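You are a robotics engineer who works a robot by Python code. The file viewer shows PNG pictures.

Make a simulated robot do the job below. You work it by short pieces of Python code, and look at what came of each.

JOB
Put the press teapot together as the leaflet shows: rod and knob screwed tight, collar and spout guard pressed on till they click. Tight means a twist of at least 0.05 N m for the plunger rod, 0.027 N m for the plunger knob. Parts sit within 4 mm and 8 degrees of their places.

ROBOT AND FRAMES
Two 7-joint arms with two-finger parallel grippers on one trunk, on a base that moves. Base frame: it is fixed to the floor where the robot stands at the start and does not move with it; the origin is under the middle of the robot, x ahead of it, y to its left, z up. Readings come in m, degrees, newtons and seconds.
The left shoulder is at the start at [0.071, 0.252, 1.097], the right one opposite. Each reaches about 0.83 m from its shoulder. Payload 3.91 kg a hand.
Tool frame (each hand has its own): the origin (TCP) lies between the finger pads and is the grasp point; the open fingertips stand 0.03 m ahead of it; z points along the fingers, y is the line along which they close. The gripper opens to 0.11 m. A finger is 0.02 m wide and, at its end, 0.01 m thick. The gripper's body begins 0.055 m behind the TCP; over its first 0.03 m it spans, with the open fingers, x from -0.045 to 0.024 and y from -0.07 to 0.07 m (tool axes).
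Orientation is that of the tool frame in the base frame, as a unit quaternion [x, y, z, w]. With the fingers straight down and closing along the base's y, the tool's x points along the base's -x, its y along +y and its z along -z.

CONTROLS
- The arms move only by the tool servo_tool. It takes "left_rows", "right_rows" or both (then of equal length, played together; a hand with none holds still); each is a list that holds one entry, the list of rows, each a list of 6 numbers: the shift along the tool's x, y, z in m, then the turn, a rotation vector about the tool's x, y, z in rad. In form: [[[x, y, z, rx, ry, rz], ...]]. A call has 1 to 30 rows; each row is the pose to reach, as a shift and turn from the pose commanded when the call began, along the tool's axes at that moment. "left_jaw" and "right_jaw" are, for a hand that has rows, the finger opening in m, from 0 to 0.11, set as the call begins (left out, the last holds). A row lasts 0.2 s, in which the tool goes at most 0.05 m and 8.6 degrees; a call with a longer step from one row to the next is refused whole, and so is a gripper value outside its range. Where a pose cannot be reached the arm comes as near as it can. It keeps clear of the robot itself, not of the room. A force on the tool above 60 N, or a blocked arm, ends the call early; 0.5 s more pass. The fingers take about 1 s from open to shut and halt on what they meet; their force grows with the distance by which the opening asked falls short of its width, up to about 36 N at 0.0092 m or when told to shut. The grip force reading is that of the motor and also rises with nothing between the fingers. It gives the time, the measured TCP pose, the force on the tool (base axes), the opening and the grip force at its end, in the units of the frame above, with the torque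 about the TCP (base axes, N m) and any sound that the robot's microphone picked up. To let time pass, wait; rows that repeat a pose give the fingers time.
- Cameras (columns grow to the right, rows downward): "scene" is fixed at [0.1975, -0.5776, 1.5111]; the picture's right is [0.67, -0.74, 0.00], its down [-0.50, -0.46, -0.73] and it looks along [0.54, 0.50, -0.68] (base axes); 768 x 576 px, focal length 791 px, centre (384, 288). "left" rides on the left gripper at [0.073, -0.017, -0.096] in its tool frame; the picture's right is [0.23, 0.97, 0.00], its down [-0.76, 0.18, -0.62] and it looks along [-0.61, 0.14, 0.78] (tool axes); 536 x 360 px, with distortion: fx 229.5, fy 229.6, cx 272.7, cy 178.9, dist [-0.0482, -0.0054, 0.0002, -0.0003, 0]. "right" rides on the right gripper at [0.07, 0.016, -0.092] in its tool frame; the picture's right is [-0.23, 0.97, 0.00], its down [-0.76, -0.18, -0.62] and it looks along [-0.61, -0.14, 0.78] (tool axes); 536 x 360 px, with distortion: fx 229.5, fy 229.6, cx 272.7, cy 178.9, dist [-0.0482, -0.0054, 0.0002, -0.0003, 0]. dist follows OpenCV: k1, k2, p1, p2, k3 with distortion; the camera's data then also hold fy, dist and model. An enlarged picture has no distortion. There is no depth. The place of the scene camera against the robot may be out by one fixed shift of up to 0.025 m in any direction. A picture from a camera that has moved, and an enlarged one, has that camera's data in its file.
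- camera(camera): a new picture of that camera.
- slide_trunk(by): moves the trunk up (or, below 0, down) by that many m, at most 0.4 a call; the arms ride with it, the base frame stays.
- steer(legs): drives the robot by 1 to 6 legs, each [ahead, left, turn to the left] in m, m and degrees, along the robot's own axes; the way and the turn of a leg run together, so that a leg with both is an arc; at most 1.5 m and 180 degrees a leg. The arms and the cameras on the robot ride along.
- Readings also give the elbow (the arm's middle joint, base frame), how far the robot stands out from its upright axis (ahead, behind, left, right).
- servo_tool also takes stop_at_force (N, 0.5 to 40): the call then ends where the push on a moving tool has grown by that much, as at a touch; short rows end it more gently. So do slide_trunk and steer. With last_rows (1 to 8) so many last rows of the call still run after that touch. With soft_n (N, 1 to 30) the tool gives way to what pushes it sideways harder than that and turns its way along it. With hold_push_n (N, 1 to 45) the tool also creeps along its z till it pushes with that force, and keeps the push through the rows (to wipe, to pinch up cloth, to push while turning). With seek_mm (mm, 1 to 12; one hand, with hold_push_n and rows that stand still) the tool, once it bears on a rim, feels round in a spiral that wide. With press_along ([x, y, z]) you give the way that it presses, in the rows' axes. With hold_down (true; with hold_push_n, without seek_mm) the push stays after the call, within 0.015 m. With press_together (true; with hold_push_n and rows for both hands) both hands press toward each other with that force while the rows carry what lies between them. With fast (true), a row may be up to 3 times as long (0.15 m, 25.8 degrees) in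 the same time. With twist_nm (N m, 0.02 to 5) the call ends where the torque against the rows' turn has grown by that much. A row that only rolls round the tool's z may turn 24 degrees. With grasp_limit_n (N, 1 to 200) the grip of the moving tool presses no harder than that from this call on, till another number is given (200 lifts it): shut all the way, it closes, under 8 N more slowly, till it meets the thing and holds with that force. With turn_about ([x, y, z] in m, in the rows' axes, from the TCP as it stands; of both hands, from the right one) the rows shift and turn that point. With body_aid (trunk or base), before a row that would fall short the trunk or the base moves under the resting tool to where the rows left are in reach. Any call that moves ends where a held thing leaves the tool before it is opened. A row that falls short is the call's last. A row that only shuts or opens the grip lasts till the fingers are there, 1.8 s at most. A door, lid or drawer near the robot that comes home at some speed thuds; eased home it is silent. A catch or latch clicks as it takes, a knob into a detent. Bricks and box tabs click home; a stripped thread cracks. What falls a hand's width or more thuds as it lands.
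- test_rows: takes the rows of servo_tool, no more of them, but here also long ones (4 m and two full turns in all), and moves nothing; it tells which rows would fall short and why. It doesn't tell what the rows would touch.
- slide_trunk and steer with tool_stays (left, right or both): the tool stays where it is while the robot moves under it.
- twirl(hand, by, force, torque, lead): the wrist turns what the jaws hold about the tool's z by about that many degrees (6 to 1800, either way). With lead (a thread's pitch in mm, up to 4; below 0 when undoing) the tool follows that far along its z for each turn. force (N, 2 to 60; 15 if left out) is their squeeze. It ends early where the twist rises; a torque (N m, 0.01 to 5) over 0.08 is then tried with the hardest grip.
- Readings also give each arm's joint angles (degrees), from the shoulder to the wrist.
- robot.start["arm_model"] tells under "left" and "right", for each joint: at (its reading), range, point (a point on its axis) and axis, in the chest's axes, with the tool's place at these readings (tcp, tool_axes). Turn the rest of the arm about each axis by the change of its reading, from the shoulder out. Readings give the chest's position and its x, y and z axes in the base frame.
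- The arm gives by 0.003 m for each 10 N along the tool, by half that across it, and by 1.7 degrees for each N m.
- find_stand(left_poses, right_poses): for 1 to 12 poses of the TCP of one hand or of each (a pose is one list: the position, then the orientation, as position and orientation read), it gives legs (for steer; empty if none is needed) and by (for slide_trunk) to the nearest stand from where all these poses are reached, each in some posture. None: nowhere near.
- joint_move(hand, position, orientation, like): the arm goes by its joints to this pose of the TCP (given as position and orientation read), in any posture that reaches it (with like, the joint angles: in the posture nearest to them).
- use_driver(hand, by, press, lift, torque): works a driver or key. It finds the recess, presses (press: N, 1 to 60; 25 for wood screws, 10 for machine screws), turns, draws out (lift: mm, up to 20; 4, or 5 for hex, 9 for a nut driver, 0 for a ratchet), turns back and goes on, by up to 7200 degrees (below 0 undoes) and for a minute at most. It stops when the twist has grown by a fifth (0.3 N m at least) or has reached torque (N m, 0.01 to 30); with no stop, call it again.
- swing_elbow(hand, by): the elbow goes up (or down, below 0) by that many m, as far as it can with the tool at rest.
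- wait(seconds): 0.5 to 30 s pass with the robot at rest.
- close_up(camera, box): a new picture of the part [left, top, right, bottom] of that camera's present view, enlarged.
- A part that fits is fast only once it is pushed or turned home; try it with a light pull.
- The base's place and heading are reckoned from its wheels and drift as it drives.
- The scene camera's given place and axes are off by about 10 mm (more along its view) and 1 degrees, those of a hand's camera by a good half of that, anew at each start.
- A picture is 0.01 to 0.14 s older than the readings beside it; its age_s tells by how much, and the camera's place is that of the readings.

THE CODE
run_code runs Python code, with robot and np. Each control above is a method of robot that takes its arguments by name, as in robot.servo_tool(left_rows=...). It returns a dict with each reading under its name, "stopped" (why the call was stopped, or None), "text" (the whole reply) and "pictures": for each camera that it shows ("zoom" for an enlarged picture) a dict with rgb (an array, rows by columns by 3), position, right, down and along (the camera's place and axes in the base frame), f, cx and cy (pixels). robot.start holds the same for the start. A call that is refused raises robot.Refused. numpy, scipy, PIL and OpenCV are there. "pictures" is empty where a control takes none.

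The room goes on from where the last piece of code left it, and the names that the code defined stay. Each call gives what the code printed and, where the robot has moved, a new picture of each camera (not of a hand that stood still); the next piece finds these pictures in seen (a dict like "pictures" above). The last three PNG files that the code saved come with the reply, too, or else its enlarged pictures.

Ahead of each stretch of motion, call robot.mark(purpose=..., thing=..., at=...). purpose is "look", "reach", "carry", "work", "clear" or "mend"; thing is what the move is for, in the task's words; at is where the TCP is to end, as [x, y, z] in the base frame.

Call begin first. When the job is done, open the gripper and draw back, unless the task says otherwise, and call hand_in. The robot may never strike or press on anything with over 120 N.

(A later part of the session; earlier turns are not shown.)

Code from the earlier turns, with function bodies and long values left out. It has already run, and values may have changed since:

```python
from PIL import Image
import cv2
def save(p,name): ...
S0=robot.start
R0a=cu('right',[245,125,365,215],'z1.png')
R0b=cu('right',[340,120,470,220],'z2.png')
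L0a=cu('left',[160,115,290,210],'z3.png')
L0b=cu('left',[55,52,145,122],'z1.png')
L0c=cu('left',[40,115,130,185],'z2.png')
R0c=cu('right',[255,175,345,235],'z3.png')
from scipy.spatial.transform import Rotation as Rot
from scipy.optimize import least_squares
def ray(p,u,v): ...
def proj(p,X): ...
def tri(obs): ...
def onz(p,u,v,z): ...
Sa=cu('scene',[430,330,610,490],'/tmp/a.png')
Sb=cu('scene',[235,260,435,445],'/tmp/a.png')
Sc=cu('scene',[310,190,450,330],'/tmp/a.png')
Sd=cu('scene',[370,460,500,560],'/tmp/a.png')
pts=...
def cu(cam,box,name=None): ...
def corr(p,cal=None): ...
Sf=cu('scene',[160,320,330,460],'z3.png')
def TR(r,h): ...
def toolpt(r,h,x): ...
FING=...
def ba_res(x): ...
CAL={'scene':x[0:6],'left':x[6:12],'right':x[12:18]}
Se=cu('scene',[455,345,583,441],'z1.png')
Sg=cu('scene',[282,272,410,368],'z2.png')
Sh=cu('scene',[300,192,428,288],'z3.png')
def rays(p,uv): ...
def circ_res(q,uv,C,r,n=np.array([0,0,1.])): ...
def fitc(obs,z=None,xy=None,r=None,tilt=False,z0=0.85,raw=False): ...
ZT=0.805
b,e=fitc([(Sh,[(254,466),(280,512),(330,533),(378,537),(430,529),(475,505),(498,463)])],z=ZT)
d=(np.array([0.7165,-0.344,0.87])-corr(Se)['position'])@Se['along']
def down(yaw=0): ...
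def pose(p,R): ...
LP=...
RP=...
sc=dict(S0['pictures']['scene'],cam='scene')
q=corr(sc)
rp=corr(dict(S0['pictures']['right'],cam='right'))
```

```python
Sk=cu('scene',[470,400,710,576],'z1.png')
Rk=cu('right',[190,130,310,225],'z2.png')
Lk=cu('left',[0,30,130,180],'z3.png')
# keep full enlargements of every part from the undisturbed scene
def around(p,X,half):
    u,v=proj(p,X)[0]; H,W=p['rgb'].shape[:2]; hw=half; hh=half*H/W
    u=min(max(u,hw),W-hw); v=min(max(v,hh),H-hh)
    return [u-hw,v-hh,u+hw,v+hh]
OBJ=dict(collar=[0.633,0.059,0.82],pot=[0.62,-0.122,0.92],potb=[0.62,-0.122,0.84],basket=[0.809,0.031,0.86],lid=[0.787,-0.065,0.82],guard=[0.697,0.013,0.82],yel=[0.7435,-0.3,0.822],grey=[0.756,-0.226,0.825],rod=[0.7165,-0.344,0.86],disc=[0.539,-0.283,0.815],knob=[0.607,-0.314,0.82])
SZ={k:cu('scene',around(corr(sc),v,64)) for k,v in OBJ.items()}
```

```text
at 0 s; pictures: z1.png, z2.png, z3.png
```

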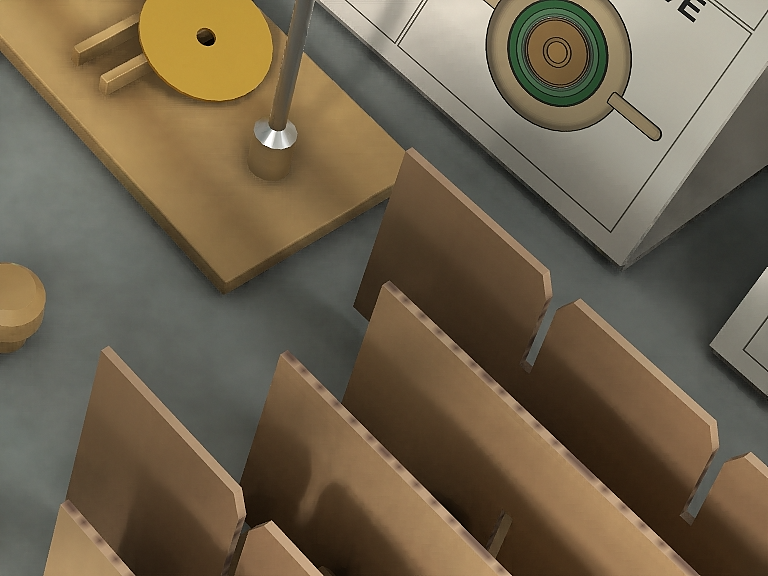

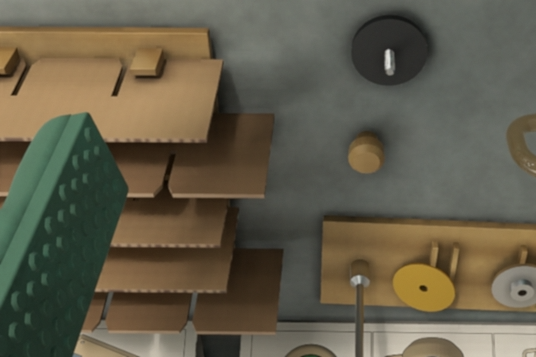

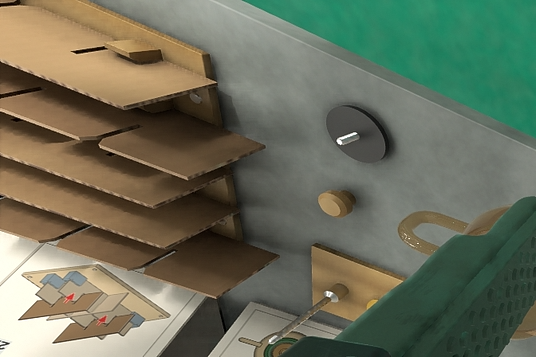

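```python
for a,b,c in (((409,150),(276,333),(216,298)),((107,348),(264,197),(187,179)),((387,283),(227,292),(166,249)),((66,501),(206,141),(125,107))):
    print(tri([(corr(Sk),*a),(corr(Rk),*b),(corr(Lk),*c)]))
# leaflet top-left corner: lies in the vertical plane through its bottom-left corner
A=np.array([0.8645,-0.0509,0.805]);e=np.array([0.7696,-0.456,0.805])-A;e/=np.linalg.norm(e)
o,d=ray(q,531,76);t=((A-o)@e)/(d@e);print('leaf top',o+d*t, np.degrees(np.arctan2(e[1],e[0])))
print('pot rim',fitc([(Sg,[(153,365),(265,231),(375,208),(500,236),(585,350),(492,482),(400,504),(255,492)]),(R0b,[(50,240),(62,268),(105,284),(150,270),(182,235)])],z0=0.92))
AM=S0['arm_model']
def fk(h,qd,chest):
    m=AM[h];R=np.eye(3);t=np.zeros(3);P=[]
    for i in range(7):
        p=np.array(m['point'][i]);a=np.array(m['axis'][i]);a=a/np.linalg.norm(a)
        P.append(R@p+t)
        Ri=Rot.from_rotvec(a*np.radians(qd[i]-m['at'][i])).as_matrix()
        t=t+R@(p-Ri@p);R=R@Ri
    cp,cA=chest
    return cp+cA@(R@np.array(m['tcp'])+t), cA@R@np.array(m['tool_axes']).T, [cp+cA@p for p in P]
def chest(r): return np.array(r['chest position']),np.array(r['chest axes']).T
for h in ('left','right'): print(fk(h,S0[h+'_joint angles'],chest(S0)))
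```

```text
(array([ 0.6929, -0.3981,  0.8913]), [0.3, 0.5, 0.3])
(array([ 0.5736, -0.3695,  0.8912]), [0.2, 0.3, 0.1])
(array([ 0.6464, -0.4181,  0.8911]), [0.4, 0.7, 0.3])
(array([ 0.5262, -0.3892,  0.8906]), [0.4, 0.7, 1.1])
leaf top [ 1.0081 -0.0845  1.0615] -103.18453545196952
pot rim (array([ 0.6175, -0.1239,  0.9229,  0.0389]), 1.85)
(array([0.4291, 0.0533, 1.1723]), array([[-1.    ,  0.0006, -0.0007],
       [ 0.0006,  1.    , -0.0008],
       [ 0.0007, -0.0009, -1.    ]]), [array([0.0719, 0.1824, 1.0965]), array([0.0719, 0.2524, 1.0965]), array([0.1576, 0.2839, 1.137 ]), array([0.3623, 0.33  , 1.2425]), array([0.4014, 0.2472, 1.2894]), array([0.4293, 0.0534, 1.3623]), array([0.4291, 0.0534, 1.3073])])
(array([ 0.351 , -0.2521,  1.1855]), array([[-1.    ,  0.0003, -0.    ],
       [ 0.0002,  1.    ,  0.0002],
       [ 0.    ,  0.0002, -1.    ]]), [array([ 0.0719, -0.1816,  1.0965]), array([ 0.0719, -0.2516,  1.0965]), array([ 0.0834, -0.3213,  1.167 ]), array([ 0.1339, -0.469 ,  1.3425]), array([ 0.2124, -0.4082,  1.3693]), array([ 0.351 , -0.2522,  1.3755]), array([ 0.351 , -0.2521,  1.3205])])
at 0 s; pictures: none, as the robot has not moved
```

```python
robot.mark(purpose='reach',thing='collar',at=[0.645,-0.07,1.172])
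r=robot.steer(legs=[[0.21,0,-13]])
print(r['text']);LAST=r
```

```text
time: 2.2
left_position: [0.6339, -0.0638, 1.1734]
left_orientation: [0.109, 0.994, 0.001, 0.0]
left_force: [-0.2, -0.1, 0.0]
left_ft_torque: [0.01, 0.01, 0.02]
left_gripper_width: 0.1097
left_gripper_force: 0.1
left_joint angles: [145.3, 18.4, -75.0, 92.1, 116.6, -110.4, 81.8]
left_elbow: [0.6265, 0.2219, 1.2417]
right_position: [0.4907, -0.3449, 1.1869]
right_orientation: [0.11, 0.994, 0.001, 0.001]
right_force: [0.5, -0.7, 0.0]
right_ft_torque: [-0.04, -0.01, -0.01]
right_gripper_width: 0.1101
right_gripper_force: 0.1
right_joint angles: [20.7, 135.7, 44.1, 115.1, -37.4, 91.7, -131.6]
right_elbow: [0.2306, -0.5088, 1.343]
trunk travel left (down, up): [-0.361, 0.153]
robot x, y, heading: [0.2032, -0.0242, -12.5]
stands out: [0.475, 0.304, 0.399, 0.549]
chest position: [0.2564, -0.0332, 1.1075]
chest axes: [[0.8456, -0.1885, -0.4994], [0.2176, 0.976, 0.0], [0.4874, -0.1086, 0.8664]]
at 2 s; pictures: scene, right, left
```

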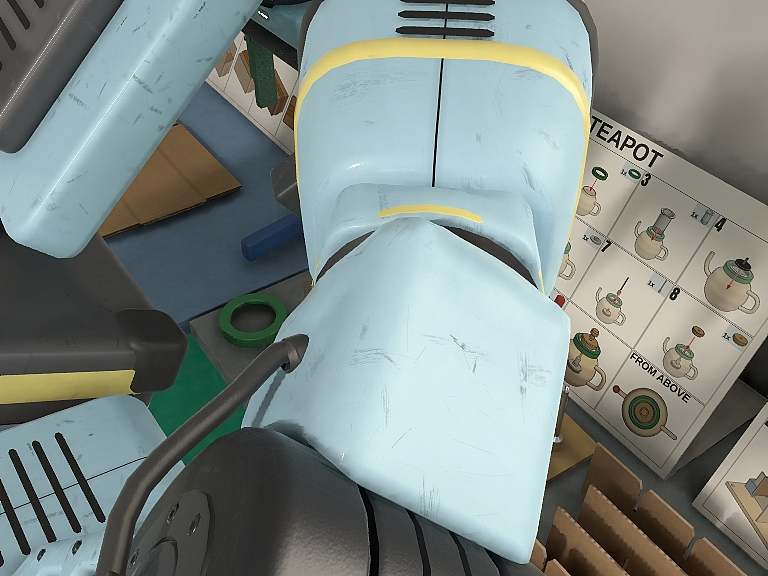

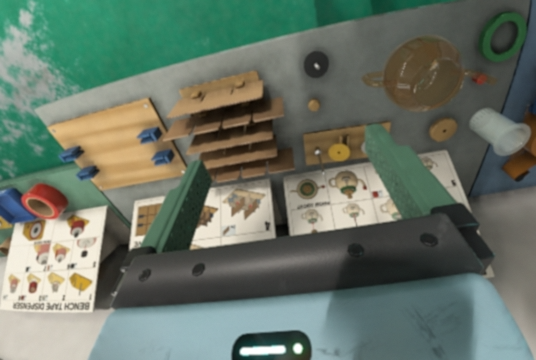

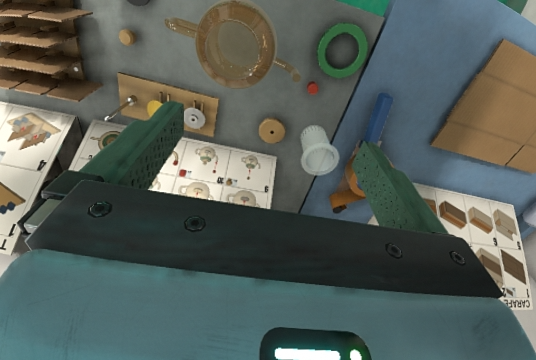

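```python
def cam(c):
    r=robot.camera(camera=c);p=r['pictures'][c];p['cam']=c;return p
def zoom(c,X,half=45,base=None):
    b=base or cam(c)
    return cu(c,around(corr(b),X,half))
def mont(ps,name,cols=2,scale=1):
    ims=[p['rgb'] if isinstance(p,dict) else p for p in ps]
    if scale!=1: ims=[cv2.resize(i,None,fx=scale,fy=scale,interpolation=cv2.INTER_CUBIC) for i in ims]
    H=max(i.shape[0] for i in ims);W=max(i.shape[1] for i in ims);rows=-(-len(ims)//cols)
    M=np.zeros((rows*H,cols*W,3),np.uint8)
    for k,i in enumerate(ims): M[k//cols*H:k//cols*H+i.shape[0],k%cols*W:k%cols*W+i.shape[1]]=i
    Image.fromarray(M).save(name)
bL=cam('left');bR=cam('right')
L1={k:zoom('left',OBJ[k],h,bL) for k,h in dict(collar=45,pot=55,basket=45,lid=42,guard=42,grey=42,rod=40,knob=38).items()}
R1={k:zoom('right',OBJ[k],h,bR) for k,h in dict(collar=42,pot=45,basket=42,lid=42,yel=45,disc=42,knob=42).items()}
mont([L1[k] for k in ('collar','pot','basket','lid')],'z1.png')
mont([L1[k] for k in ('guard','grey','rod','knob')],'z2.png')
mont([R1[k] for k in ('collar','pot','basket','lid','yel','disc')],'z3.png')
print(robot.camera(camera='left').keys())
```

```text
dict_keys(['stopped', 'text', 'taken', 'pictures'])
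at 2 s; pictures: z1.png, z2.png, z3.png
```

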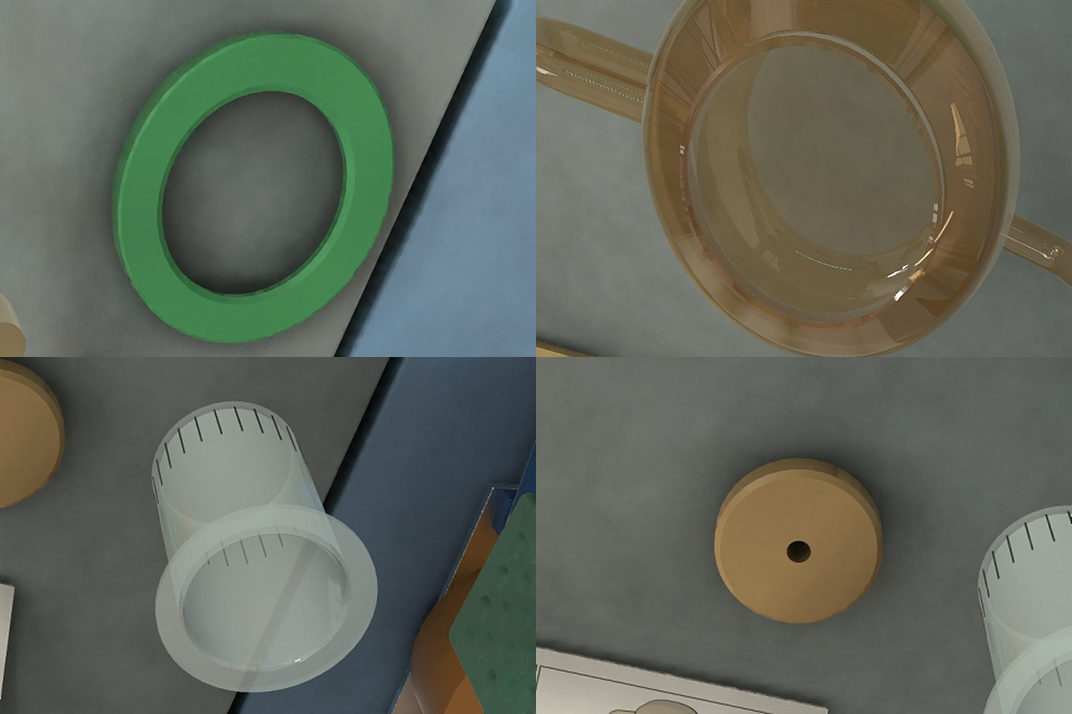

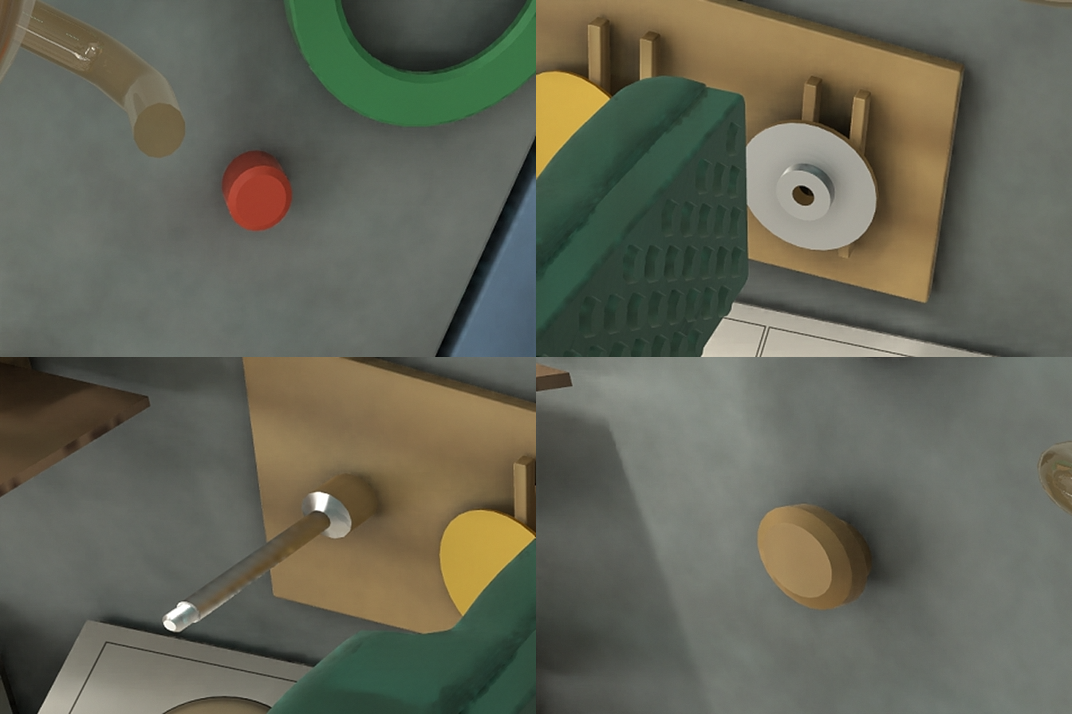

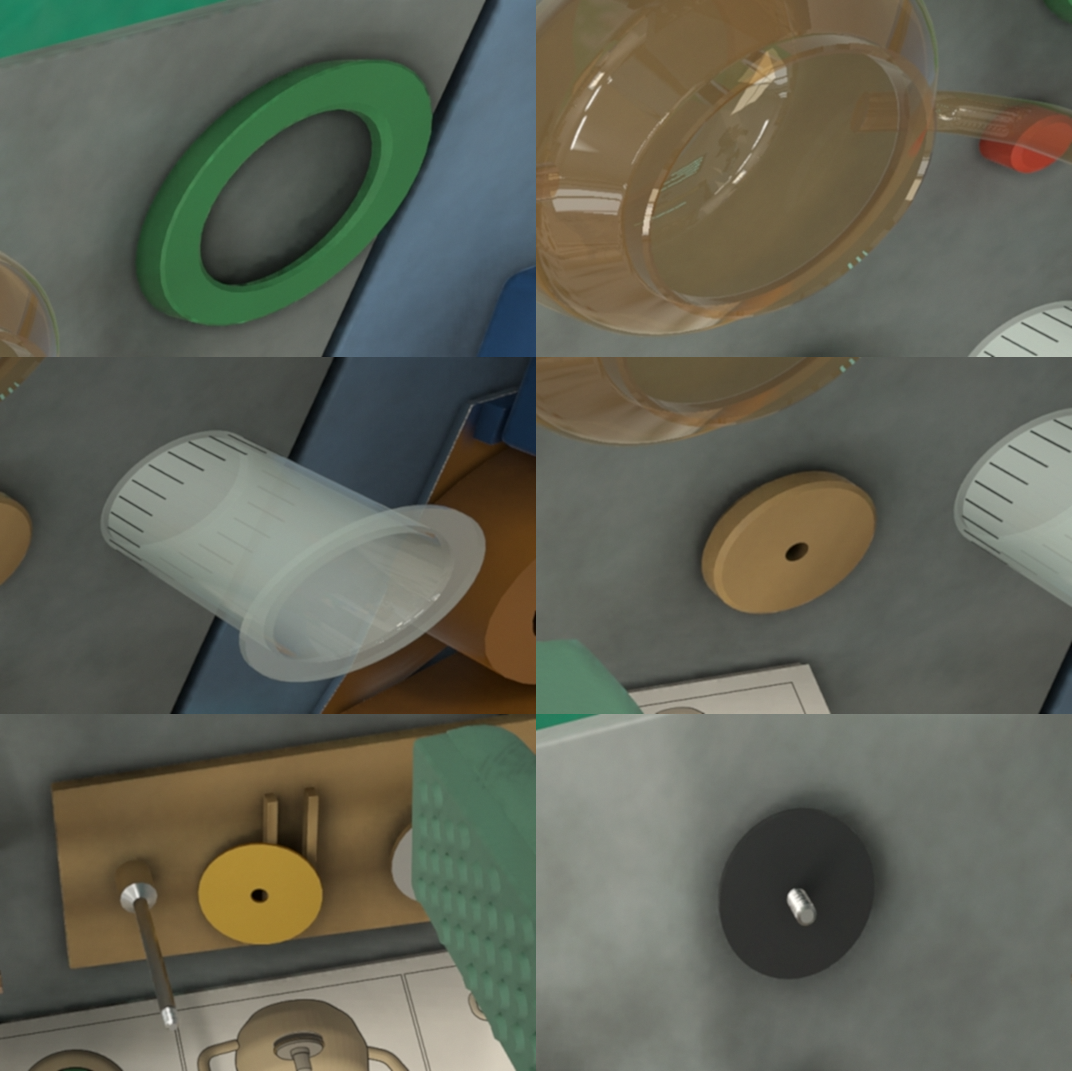

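```python
for p in [Sa,Sb,Sc,Sd,Se,Sf,Sg,Sh,Sk]+list(SZ.values()): p['ep']='S'
for p in (L0a,L0b,L0c,Lk): p['ep']='L0'
for p in (R0a,R0b,R0c,Rk): p['ep']='R0'
for p in L1.values(): p['ep']='L1'
for p in R1.values(): p['ep']='R1'
pts['card1']=[(Sk,409,150),(Rk,276,333),(Lk,216,298),(L1['rod'],149,402-357)]
pts['lidhole']+=[(L1['lid'],798.5-536,551.5-357),(R1['lid'],796.5-536,551.5-357)]
pts['guardtop']+=[(L1['guard'],260,199)]
pts['spouttip']+=[(L1['guard'],159.5,130)]
pts['grey']+=[(L1['grey'],803-536,195.5)]
pts['boardc2']+=[(L1['grey'],963-536,71)]
pts['boardc3']+=[(L1['grey'],926-536,302)]
pts['boardc1']+=[(R1['yel'],52,791-714)]
pts['boardc4']=[(R1['yel'],70,968-714),(L1['rod'],273,595-357),(R0c,52,212)]
pts['rodtip']+=[(L1['rod'],170,622-357),(R1['yel'],170.5,1024-714)]
pts['rodcone']+=[(L1['rod'],327,514.5-357),(R1['yel'],139,896-714)]
pts['knobtop']+=[(L1['knob'],796-536,561-357)]
pts['yel']+=[(R1['yel'],259.5,895.5-714)]
pts['studtip']+=[(R1['disc'],806-536,914-714)]
pts['leafL']=[(Sc,594,345),(L1['lid'],827-536,709-357),(R1['lid'],808-536,665-357)]
circ={'flange':[(Sh,[(204,135),(250,68),(366,36),(470,57),(532,132),(480,202),(370,229),(270,211)]),(L1['basket'],[(155,253),(255,335),(378,233),(280,151)]),(R1['basket'],[(300,325),(486,190),(400,294)])],
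'potrim':[(Sg,[(153,365),(265,231),(375,208),(500,236),(585,350),(492,482),(400,504),(255,492)]),(R0b,[(62,268),(105,284),(150,270)]),(R1['pot'],[(107,235),(190,320),(330,262),(398,130),(320,48)])]}
def rigid(p,t,rv,c=None):
    R=Rot.from_rotvec(rv).as_matrix();q=dict(p);c=p['position'] if c is None else c
    q['position']=c+R@(p['position']-c)+t
    for k in('right','down','along'):q[k]=R@p[k]
    return q
EP={};XP={};XC={}
VERT=[('rodtip','rodcone'),('studtip','disctop')]
def BA(show=True):
    global CAL,EP,XP,XC,ODO
    pn=list(pts);cn=list(circ)
    eps=sorted({o[0]['ep'] for v in list(pts.values())+list(circ.values()) for o in v}-{'S'})
    def un(x):
        cal={'scene':x[0:6],'left':x[6:12],'right':x[12:18]};k=24
        E=dict(zip(eps,x[k:k+6*len(eps)].reshape(-1,6)));k+=6*len(eps)
        X=dict(zip(pn,x[k:k+3*len(pn)].reshape(-1,3)));k+=3*len(pn)
        C=dict(zip(cn,x[k:].reshape(-1,4)))
        return cal,x[18:21],x[21:24],E,X,C
    def res(x,lab=None):
        cal,(fx,fy,fz),odo,E,X,C=un(x);cache={}
        def Q(p):
            e=p['ep']
            if e not in cache:
                q=corr(p,cal)
                if e in E: q=rigid(q,E[e][:3],E[e][3:])
                if e in('S','L0','R0'): q=rigid(q,np.r_[odo[:2],0],[0,0,odo[2]],np.zeros(3))
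                cache[e]={k:q[k] for k in('position','right','down','along')}
            return {**p,**cache[e]}
        r=[x[0:3]/0.018,x[3:6]/0.0175,x[6:9]/0.007,x[9:12]/0.01,x[12:15]/0.007,x[15:18]/0.01,[(fx-0.01)/0.001,(fy-0.055)/0.0007,(fz-0.03)/0.001],odo/[0.004,0.004,0.01]]
        for e in eps: r+=[E[e][:3]/0.0004,E[e][3:]/0.0012]
        for n in pn:
            for p,u,v in pts[n]:
                r.append((proj(Q(p),X[n])[0]-[u,v])/1.0)
                if lab is not None and np.abs(r[-1]).max()>2.5: lab.append((n,p['ep'],r[-1].round(1)))
        for n in cn:
            for p,uv in circ[n]:
                rr=circ_res(Q(p),uv,C[n][:3],C[n][3])*p['f']
                r.append(rr/1.2/max(1,np.sqrt(len(rr)/8)))
                if lab is not None and np.sqrt(np.mean(rr**2))>1.8: lab.append((n,p['ep'],np.sqrt(np.mean(rr**2)).round(1)))
        for h,p,sx,sy,u,v in FING:
            r.append((proj(corr(p,cal),toolpt(S0,h,[sx*fx,sy*fy,fz]))[0]-[u,v])/4)
        for a,b in VERT: r.append((X[a]-X[b])[:2]/0.0003)
        for k in '234': r.append([(X['boardc1']-X['boardc'+k])[2]/0.0003])
        return np.concatenate(r)
    x0=np.r_[CAL['scene'],CAL['left'],CAL['right'],0.01,0.055,0.03,globals().get('ODO',np.zeros(3)),np.concatenate([EP.get(e,np.zeros(6)) for e in eps]),
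        np.concatenate([XP[n] if n in XP else tri([(corr(p),u,v) for p,u,v in pts[n]])[0] for n in pn]),np.concatenate([XC[n] if n in XC else fitc(circ[n])[0] for n in cn])]
    s=least_squares(res,x0,x_scale=0.01,loss='soft_l1',f_scale=2,max_nfev=25)
    CAL,fg,ODO,EP,XP,XC=un(s.x);lab=[];res(s.x,lab)
    sd=un(np.sqrt(np.diag(np.linalg.inv(s.jac.T@s.jac))))
    if show:
        print('cost',round(s.cost,1),len(s.fun)-len(s.x),'out',lab);print(CAL,fg,ODO);print('sd',sd[0])
        for n in pn: print(n,XP[n],sd[4][n])
        for n in cn: print(n,XC[n],sd[5][n])
BA()
```

```text
cost 529.8 112 out [('knobtop', 'R0', array([0.7, 3.4])), ('card1', 'R0', array([ 25.5, -15.5])), ('card1', 'L0', array([52.9,  5. ])), ('card1', 'L1', array([ -6.4, 148.7]))]
{'scene': array([-0.0067, -0.0074, -0.0097,  0.0261,  0.0035,  0.0126]), 'left': array([-0.0029,  0.0069,  0.0061,  0.0058, -0.0037,  0.01  ]), 'right': array([-0.0033, -0.0059, -0.0151, -0.0075, -0.0136,  0.0007])} [0.0096 0.0547 0.0301] [-0.0005  0.001  -0.0026]
sd {'scene': array([0.0027, 0.0022, 0.0026, 0.0024, 0.0031, 0.0025]), 'left': array([0.0005, 0.0008, 0.0019, 0.0029, 0.0029, 0.0021]), 'right': array([0.0005, 0.0008, 0.0021, 0.0027, 0.0025, 0.0022])}
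studtip [ 0.5408 -0.2865  0.8293] [0.0014 0.0009 0.0031]
knobtop [ 0.6098 -0.3175  0.8249] [0.0016 0.0009 0.0032]
rodtip [ 0.7206 -0.3488  0.9091] [0.0019 0.001  0.0029]
boardc1 [ 0.6698 -0.3644  0.8065] [0.0019 0.0011 0.0034]
boardc2 [ 0.7259 -0.1739  0.8063] [0.0019 0.0009 0.0034]
boardc3 [ 0.8109 -0.1992  0.8066] [0.0023 0.001  0.0034]
lidhole [ 0.7933 -0.0666  0.8191] [0.0022 0.0012 0.0034]
guardtop [0.7027 0.0127 0.8178] [0.0018 0.0013 0.0034]
spouttip [ 0.6595 -0.0297  0.9059] [0.0014 0.0009 0.0028]
yel [ 0.7479 -0.3037  0.8156] [0.0022 0.001  0.0035]
grey [ 0.7615 -0.2293  0.824 ] [0.0021 0.0009 0.0033]
rodcone [ 0.7208 -0.3486  0.8244] [0.002  0.001  0.0033]
disctop [ 0.5406 -0.2867  0.8065] [0.0014 0.0009 0.0033]
card1 [ 0.7234 -0.3937  0.8493] [0.0024 0.0013 0.0036]
boardc4 [ 0.755  -0.3895  0.8066] [0.0023 0.0013 0.0035]
leafL [ 0.865  -0.0559  0.8059] [0.0028 0.0014 0.0038]
flange [0.8123 0.0256 0.8992 0.0366] [0.0023 0.0015 0.0032 0.0002]
potrim [ 0.6247 -0.1221  0.9127  0.0396] [0.0018 0.0013 0.0033 0.0002]
at 2 s; pictures: none, as the robot has not moved
```

```python
pts['card1']=pts['card1'][:3]
pts['card2']=[(Sk,107,348),(Rk,264,197),(Lk,187,179)]
BA()
def Q(p):
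    q=corr(p);e=p.get('ep')
    if e in EP: q=rigid(q,EP[e][:3],EP[e][3:])
    if e in('S','L0','R0') or p['cam']=='scene': q=rigid(q,np.r_[ODO[:2],0],[0,0,ODO[2]],np.zeros(3))
    return q
def cpts(c,n=72,nrm=None,a0=0,a1=360):
    a=np.radians(np.linspace(a0,a1,n,endpoint=False));P=np.c_[np.cos(a),np.sin(a),0*a]*c[3]
    if nrm is not None: P=Rot.align_vectors([nrm],[[0,0,1]])[0].apply(P)
    return P+np.array(c[:3])
def over(p,cs=(),ps=(),sc=2,uv=(),n=60):
    im=cv2.resize(p['rgb'],None,fx=sc,fy=sc,interpolation=cv2.INTER_CUBIC);q=Q(p)
    cols=[(255,0,0),(0,255,255),(255,0,255),(0,0,255),(255,255,0)]
    for i,c in enumerate(cs):
        for u,v in proj(q,cpts(c[:4],n,c[4:7] if len(c)>4 else None)): cv2.circle(im,(int(round(u*sc)),int(round(v*sc))),1,cols[i%5],-1)
    for X in ps:
        u,v=proj(q,X)[0];cv2.drawMarker(im,(int(u*sc),int(v*sc)),(255,0,0),cv2.MARKER_CROSS,12,1)
    for u,v in uv: cv2.circle(im,(int(round(u*sc)),int(round(v*sc))),1,(255,255,255),-1)
    return im
c=XC['potrim']
mont([over(L1['pot'],[c])],'z1.png',1);mont([over(R1['pot'],[c])],'z2.png',1);mont([over(Sg,[c],sc=1.4)],'z3.png',1)
```

```text
cost 40.3 113 out [('knobtop', 'R0', array([1. , 3.5]))]
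{'scene': array([-0.0065, -0.0089, -0.0111,  0.0249,  0.0038,  0.0114]), 'left': array([-0.0032,  0.0067,  0.006 ,  0.0044, -0.0021,  0.01  ]), 'right': array([-0.0034, -0.006 , -0.0155, -0.0084, -0.0135,  0.0002])} [0.0096 0.0548 0.0301] [-0.0012  0.0011 -0.0028]
sd {'scene': array([0.0027, 0.0022, 0.0026, 0.0024, 0.0031, 0.0025]), 'left': array([0.0005, 0.0008, 0.0019, 0.0029, 0.0029, 0.0021]), 'right': array([0.0005, 0.0008, 0.002 , 0.0027, 0.0025, 0.0022])}
studtip [ 0.5412 -0.2865  0.8284] [0.0014 0.0008 0.0031]
knobtop [ 0.6105 -0.3175  0.8239] [0.0016 0.0009 0.0032]
rodtip [ 0.7215 -0.3489  0.9084] [0.0019 0.001  0.0029]
boardc1 [ 0.6707 -0.3646  0.8054] [0.0019 0.0011 0.0034]
boardc2 [ 0.7268 -0.1736  0.8053] [0.0019 0.0009 0.0034]
boardc3 [ 0.8121 -0.1989  0.8055] [0.0023 0.001  0.0034]
lidhole [ 0.7942 -0.0661  0.8183] [0.0022 0.0012 0.0034]
guardtop [0.7033 0.0134 0.8169] [0.0018 0.0013 0.0034]
spouttip [ 0.6597 -0.0293  0.9056] [0.0014 0.0009 0.0028]
yel [ 0.7489 -0.3037  0.8148] [0.0022 0.001  0.0035]
grey [ 0.7624 -0.2291  0.8231] [0.0021 0.0009 0.0033]
rodcone [ 0.7217 -0.3487  0.8234] [0.002  0.001  0.0033]
disctop [ 0.5411 -0.2867  0.8055] [0.0014 0.0009 0.0032]
card1 [ 0.6971 -0.4035  0.8848] [0.002  0.0012 0.0031]
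boardc4 [ 0.7561 -0.3897  0.8055] [0.0022 0.0013 0.0034]
leafL [ 0.8662 -0.0552  0.8048] [0.0027 0.0014 0.0038]
card2 [ 0.5759 -0.374   0.8848] [0.0016 0.001  0.003 ]
flange [0.813  0.0264 0.8986 0.0367] [0.0023 0.0015 0.0032 0.0002]
potrim [ 0.6249 -0.1218  0.9124  0.0397] [0.0018 0.0013 0.0033 0.0002]
at 2 s; pictures: z1.png, z2.png, z3.png
```

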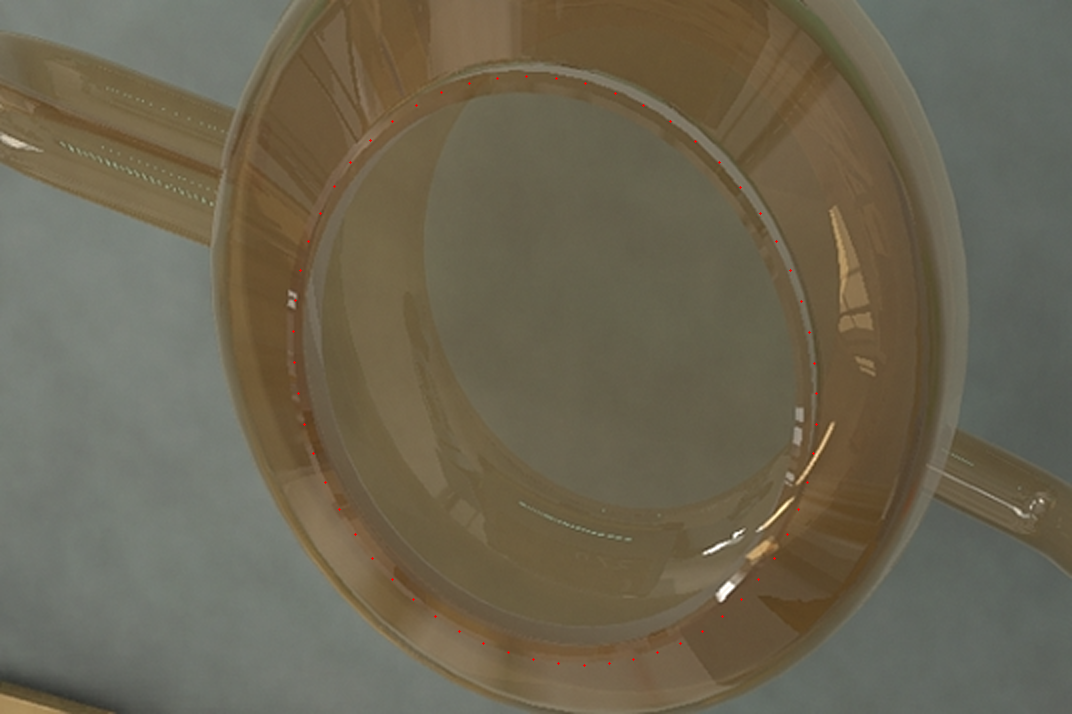

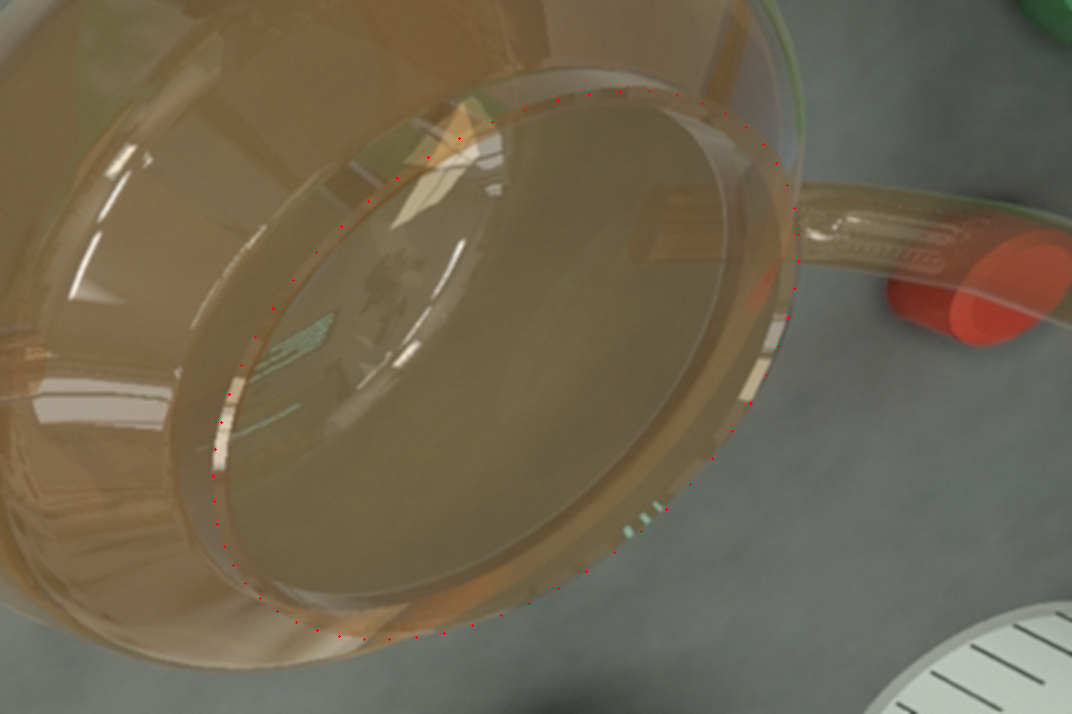

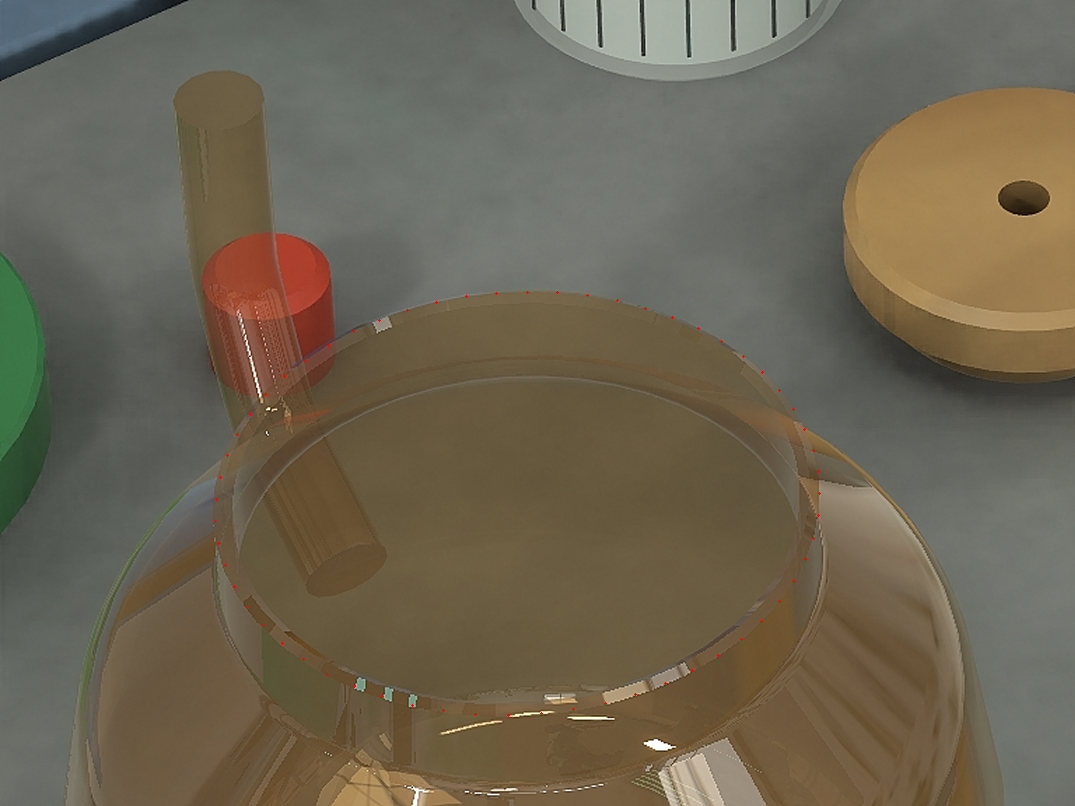

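```python
from scipy.ndimage import map_coordinates,gaussian_filter,gaussian_filter1d
from scipy.spatial.transform import Slerp
def snap(p,c,w=6,n=72,nrm=None,a0=0,a1=360,feat=None,sign=0,thr=2.0,q=None):
    q=q or Q(p);P=cpts(c,n,nrm,a0,a1);uv=proj(q,P);c2=np.array(c[:4],float);c2[3]*=1.01
    t=proj(q,cpts(c,n,nrm,a0+.5,a1+.5))-uv;t/=np.linalg.norm(t,axis=1)[:,None];N=np.c_[t[:,1],-t[:,0]]
    N*=np.sign(np.sum(N*(proj(q,cpts(c2,n,nrm,a0,a1))-uv),axis=1))[:,None]
    im=p['rgb'].astype(float)
    if feat is not None: im=(im@np.array(feat,float))[...,None]
    im=gaussian_filter(im,(0.8,0.8,0));s=np.arange(-w,w+.01,0.25);out=[];H,W=im.shape[:2]
    for x,nn,tt in zip(uv,N,t):
        if not(w<x[0]<W-w and w<x[1]<H-w): continue
        pr=0
        for k in(-1.5,0,1.5):
            xy=x+s[:,None]*nn+k*tt-0.5
            pr=pr+np.array([map_coordinates(im[...,j],[xy[:,1],xy[:,0]],order=1,mode='nearest') for j in range(im.shape[2])])/3
        g=gaussian_filter1d(pr,2,axis=1,order=1,mode='nearest')*4
        m=np.linalg.norm(g,axis=0) if sign==0 else sign*g.mean(0)
        i=m.argmax()
        if m[i]>thr and 1<i<len(s)-2: out.append(x+s[i]*nn)
    return np.array(out)
def fitq(obs,**k): return fitc([(Q(p),uv) for p,uv in obs],raw=True,**k)
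def clean(p,uv,z,tol=1.0,r=None):
    for t in (4*tol,2*tol,tol):
        c,e=fitq([(p,uv)],z=z,r=r);rr=circ_res(Q(p),uv,c[:3],c[3])*p['f'];uv=uv[np.abs(rr)<max(t,np.percentile(np.abs(rr),60))]
    return uv
# ---- motion helpers
def cur(h): return TR(LAST,h)
def plan(h,wps,v=0.2,w=38,blend=0.04,n=None,start=None):
    P0,R0=start or cur(h);Ps=[P0];Rs=[R0]
    for p,R in wps: Ps.append(np.array(p,float));Rs.append(R if R is not None else Rs[-1])
    T=np.r_[0,np.cumsum([max(np.linalg.norm(Ps[i+1]-Ps[i])/v,np.degrees((Rs[i].inv()*Rs[i+1]).magnitude())/w,1e-3) for i in range(len(wps))])]
    Ps=np.array(Ps);sl=Slerp(T,Rot.concatenate(Rs))
    N=n or max(2,int(np.ceil(T[-1]/0.2))+2)
    sp=np.minimum(1,np.minimum(np.arange(1,N+1),np.arange(N,0,-1))/3.0);s=np.minimum(np.cumsum(sp)/sp.sum(),1)*T[-1]
    out=[]
    for t in s:
        b=min(blend/v,t,T[-1]-t);ts=np.clip(t+np.linspace(-b,b,11),0,T[-1])
        out.append((np.array([np.interp(ts,T,Ps[:,k]).mean() for k in range(3)]),sl(ts).mean()))
    return out
def torows(h,path):
    P0,R0=cur(h)
    return [[float(x) for x in np.r_[R0.inv().apply(p-P0),(R0.inv()*R).as_rotvec()]] for p,R in path]
def brief(r,hs):
    for h in hs:
        P,R=TR(r,h);e=(R*down(0).inv()).as_euler('xyz',degrees=True)
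        print(h,P,'rpy',e.round(1),'F',r[h+'_force'],'T',r[h+'_ft_torque'],'w',r[h+'_gripper_width'],r[h+'_gripper_force'],'q',r[h+'_joint angles'],'elb',r[h+'_elbow'])
    known=set(S0)
    print('t',r['time'],'stopped:',r['stopped'],{k:v for k,v in r.items() if k not in known})
def servo(h,rows,jaw=None,**k):
    global LAST
    a={h+'_rows':[rows]}
    if jaw is not None:a[h+'_jaw']=jaw
    LAST=robot.servo_tool(**a,**k);brief(LAST,[h]);return LAST
def go(h,wps,jaw=None,v=0.2,w=38,blend=0.04,n=None,**k):
    return servo(h,torows(h,plan(h,wps,v,w,blend,n)),jaw,**k)
def test(h,wps,**k):
    rows=torows(h,plan(h,wps,**k));print(len(rows),robot.test_rows(**{h+'_rows':[rows]})['text'])
GRN=[-1,2,-1]
p=L1['collar'];c,e=fitq([(p,[(163,210),(272,91),(343,170),(228,293)])],z=0.811);print(c,e)
uv=clean(p,snap(p,c,feat=GRN,sign=1),0.811);print(len(uv),fitq([(p,uv)],z=0.811))
print('collar out',fitq([(Sb,[(150,104),(236,170),(200,226),(130,251)]),(L0a,[(315,125),(388,64),(460,130),(390,191)]),(p,[(228,343),(395,160),(345,275)])]))
print('collar bot',fitq([(Sb,[(130,273),(200,248),(236,195)])],xy=c))
l0=dict(S0['pictures']['left'],cam='left',ep='L0');r0=dict(S0['pictures']['right'],cam='right',ep='R0')
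print('blue corner',tri([(Q(l0),315,97),(Q(r0),473,84)]))
test('left',[([0.638,0.06,0.93],down(-70))])
```

```text
[0.6375 0.0598 0.811  0.0293] 0.2
67 (array([0.6377, 0.0597, 0.811 , 0.0295]), 0.54)
collar out (array([0.6375, 0.0601, 0.8126, 0.0449]), 1.83)
collar bot (array([0.6375, 0.0598, 0.7987, 0.0433]), 0.75)
blue corner (array([0.5078, 0.1651, 0.7653]), [0.5, 0.5])
10 every row is in reach
at 2 s; pictures: scene
```

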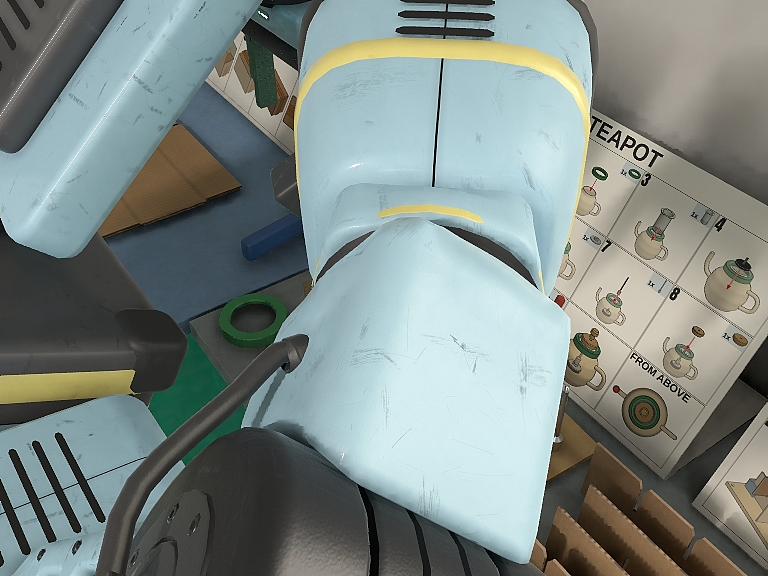

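```python
robot.mark(purpose='reach',thing='collar',at=[0.6376,0.0598,0.831])
go('left',[([0.6376,0.0598,0.98],down(-50)),([0.6376,0.0598,0.885],None)])
bL=cam('left')
OBJ.update(collar=[0.6376,0.06,0.812],guard=XP['guardtop'],lid=XP['lidhole'],spout=XP['spouttip'],basket=XC['flange'][:3],pot=XC['potrim'][:3])
L2={k:zoom('left',OBJ[k],h,bL) for k,h in dict(collar=95,guard=45,lid=45,basket=60).items()}
for p in L2.values():p['ep']='L2'
mont([over(p,[XC['flange'],[0.6377,0.0597,0.811,0.0295]],[XP['guardtop'],XP['lidhole']],sc=1) for p in L2.values()],'z1.png')
```

```text
left [0.6375 0.0589 0.8847] rpy [ -0.1  -0.  -49.8] F [0.1, 0.5, 0.0] T [-0.02, -0.01, 0.04] w 0.1097 0.1 q [118.0, 46.1, -92.2, 126.2, 86.7, -87.8, 42.9] elb [0.623, 0.3666, 1.0904]
t 4.9 stopped: None {"left joints allow a turn about the tool's z of": [210.0, -130.0]}
at 5 s; pictures: scene, left, z1.png
```

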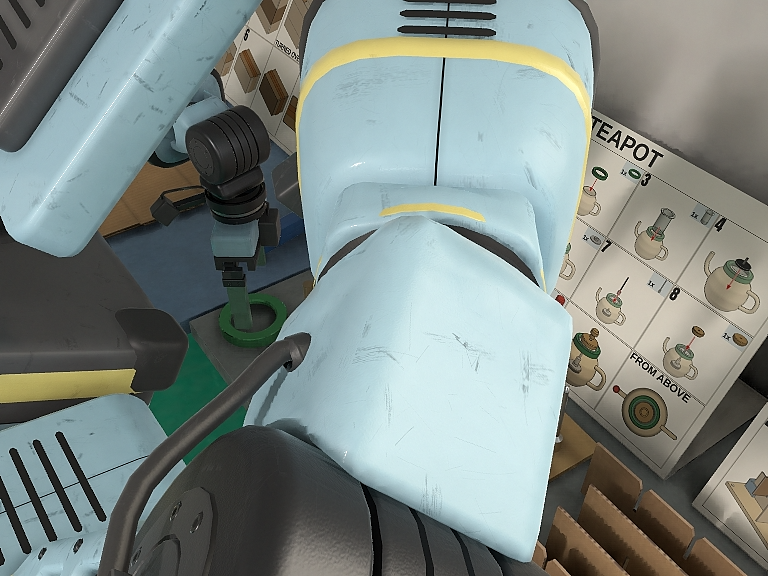

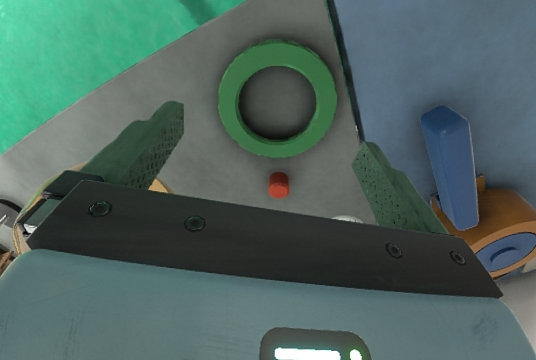

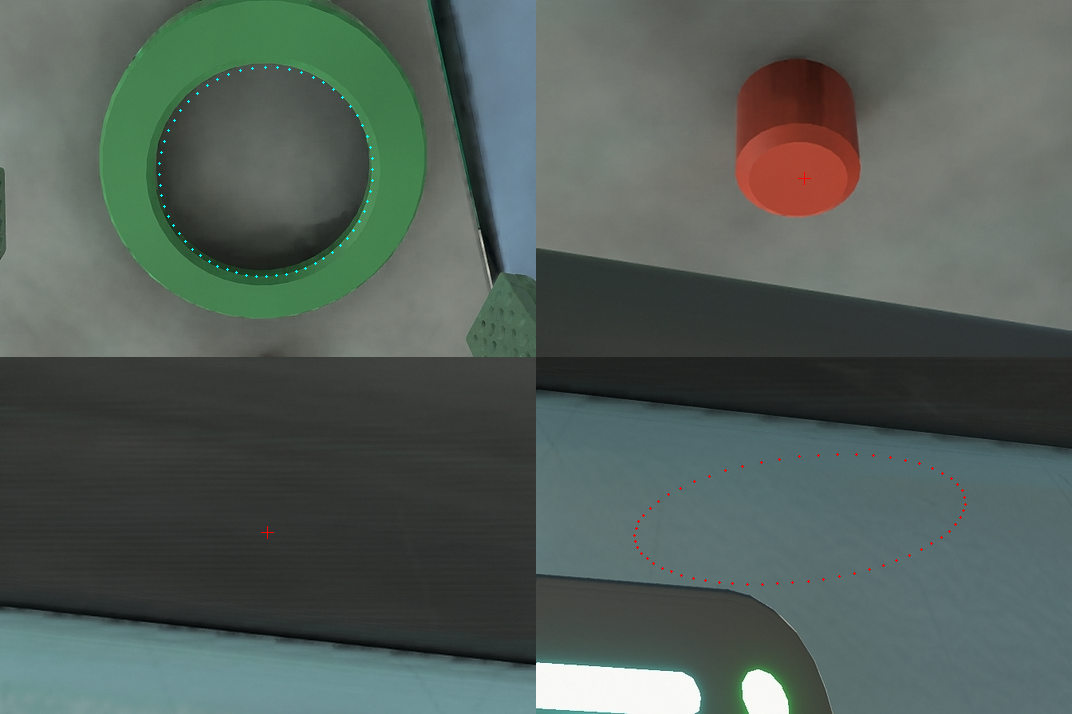

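```python
pts['guardtop']+=[(L2['guard'],798-536,178.5)]
c0=[0.6377,0.0597,0.811,0.0295]
circ['colin']=[(p,clean(p,snap(p,c0,feat=GRN,sign=1,w=8),0.811)) for p in (L1['collar'],L2['collar'],L0a,R1['collar'])]
BA()
p=L2['collar']
print(fitq([(p,[(100,160),(264,318),(426,158),(150,274),(378,272)])],xy=XC['colin'],z0=0.81))
print('collar bot',fitq([(Sb,[(130,273),(200,248),(236,195)])],xy=XC['colin']))
p=L2['guard'];g=XP['guardtop']
print(fitq([(p,[(200,170),(324,170),(262,123)])],xy=g,z0=0.81),fitq([(p,[(202,100),(320,100),(262,59),(220,72),(303,72)])],xy=g,z0=0.8))
```

```text
cost 49.3 358 out [('knobtop', 'R0', array([1.1, 3.5]))]
{'scene': array([-0.0066, -0.0094, -0.0101,  0.0246,  0.003 ,  0.0125]), 'left': array([-0.0032,  0.007 ,  0.0058,  0.0065, -0.0018,  0.0094]), 'right': array([-0.0035, -0.0058, -0.0156, -0.0072, -0.0127, -0.0001])} [0.0096 0.0548 0.0301] [-0.0016  0.0001 -0.0014]
sd {'scene': array([0.0022, 0.002 , 0.0023, 0.002 , 0.0026, 0.0024]), 'left': array([0.0004, 0.0008, 0.0018, 0.0022, 0.0022, 0.002 ]), 'right': array([0.0005, 0.0008, 0.0019, 0.0023, 0.0023, 0.0019])}
studtip [ 0.5403 -0.2863  0.8296] [0.001  0.0007 0.0019]
knobtop [ 0.6095 -0.3172  0.8248] [0.0011 0.0008 0.0018]
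rodtip [ 0.7205 -0.3483  0.9089] [0.0012 0.0008 0.0018]
boardc1 [ 0.6697 -0.364   0.8063] [0.0012 0.0009 0.0019]
boardc2 [ 0.7254 -0.1733  0.8061] [0.001  0.0008 0.0019]
boardc3 [ 0.8105 -0.1985  0.8064] [0.0012 0.0008 0.0019]
lidhole [ 0.7926 -0.0659  0.8189] [0.0011 0.0008 0.002 ]
guardtop [0.7018 0.0132 0.818 ] [0.0009 0.0006 0.0018]
spouttip [ 0.6587 -0.0293  0.9061] [0.0009 0.0005 0.0019]
yel [ 0.7476 -0.3032  0.8155] [0.0014 0.0008 0.0021]
grey [ 0.7611 -0.2286  0.8238] [0.0011 0.0008 0.0019]
rodcone [ 0.7206 -0.3481  0.8241] [0.0012 0.0008 0.0019]
disctop [ 0.5401 -0.2865  0.8067] [0.0011 0.0008 0.0019]
card1 [ 0.6961 -0.4028  0.8854] [0.0014 0.0009 0.0019]
boardc4 [ 0.7548 -0.3889  0.8063] [0.0014 0.001  0.0019]
leafL [ 0.8643 -0.055   0.8057] [0.0013 0.0009 0.0021]
card2 [ 0.5751 -0.3736  0.8856] [0.0012 0.0008 0.0019]
flange [0.8114 0.0263 0.8993 0.0366] [0.0011 0.0008 0.002  0.0001]
potrim [ 0.624  -0.1217  0.913   0.0396] [0.0013 0.0011 0.0023 0.0002]
colin [0.6365 0.06   0.8103 0.0292] [0.0008 0.0006 0.0019 0.0001]
(array([0.6365, 0.06  , 0.8142, 0.044 ]), 0.65)
collar bot (array([0.6365, 0.06  , 0.7992, 0.0432]), 0.75)
(array([0.7018, 0.0132, 0.8163, 0.01  ]), 0.35) (array([0.7018, 0.0132, 0.7998, 0.0103]), 1.28)
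at 5 s; pictures: none, as the robot has not moved
```

```python
Z=[0.0]*6
go('left',[([0.6365,0.060,0.8328],down(-50))],jaw=0.104,v=0.1)
servo('left',[Z],jaw=0.075)
p=zoom('left',[0.6365,0.06,0.812],120);p['ep']='L3';Lc3=p;RC3=LAST
mont([over(p,[XC['colin']])],'z1.png',1)
```

```text
left [0.6367 0.0618 0.8421] rpy [ -1.8  -0.7 -50.6] F [2.0, 5.4, 25.3] T [-0.83, 0.96, -0.12] w 0.1035 0.1 q [112.6, 47.0, -94.2, 125.1, 81.4, -83.5, 40.6] elb [0.6152, 0.3682, 1.0639]
t 6.2 stopped: None {"left joints allow a turn about the tool's z of": [210.0, -130.0]}
left [0.6343 0.0578 0.8436] rpy [ -1.9  -0.8 -50.1] F [-3.0, -3.2, 23.4] T [-0.79, 0.78, 0.14] w 0.0789 13.2 q [112.5, 46.8, -94.1, 125.3, 81.3, -83.3, 41.4] elb [0.6187, 0.3677, 1.0662]
t 7.4 stopped: None {'left_mean force': [-1.61, -0.52, 24.07], 'right_mean force': [-0.04, -0.07, 0.06], "left joints allow a turn about the tool's z of": [210.0, -130.0]}
at 7 s; pictures: scene, left, z1.png
```

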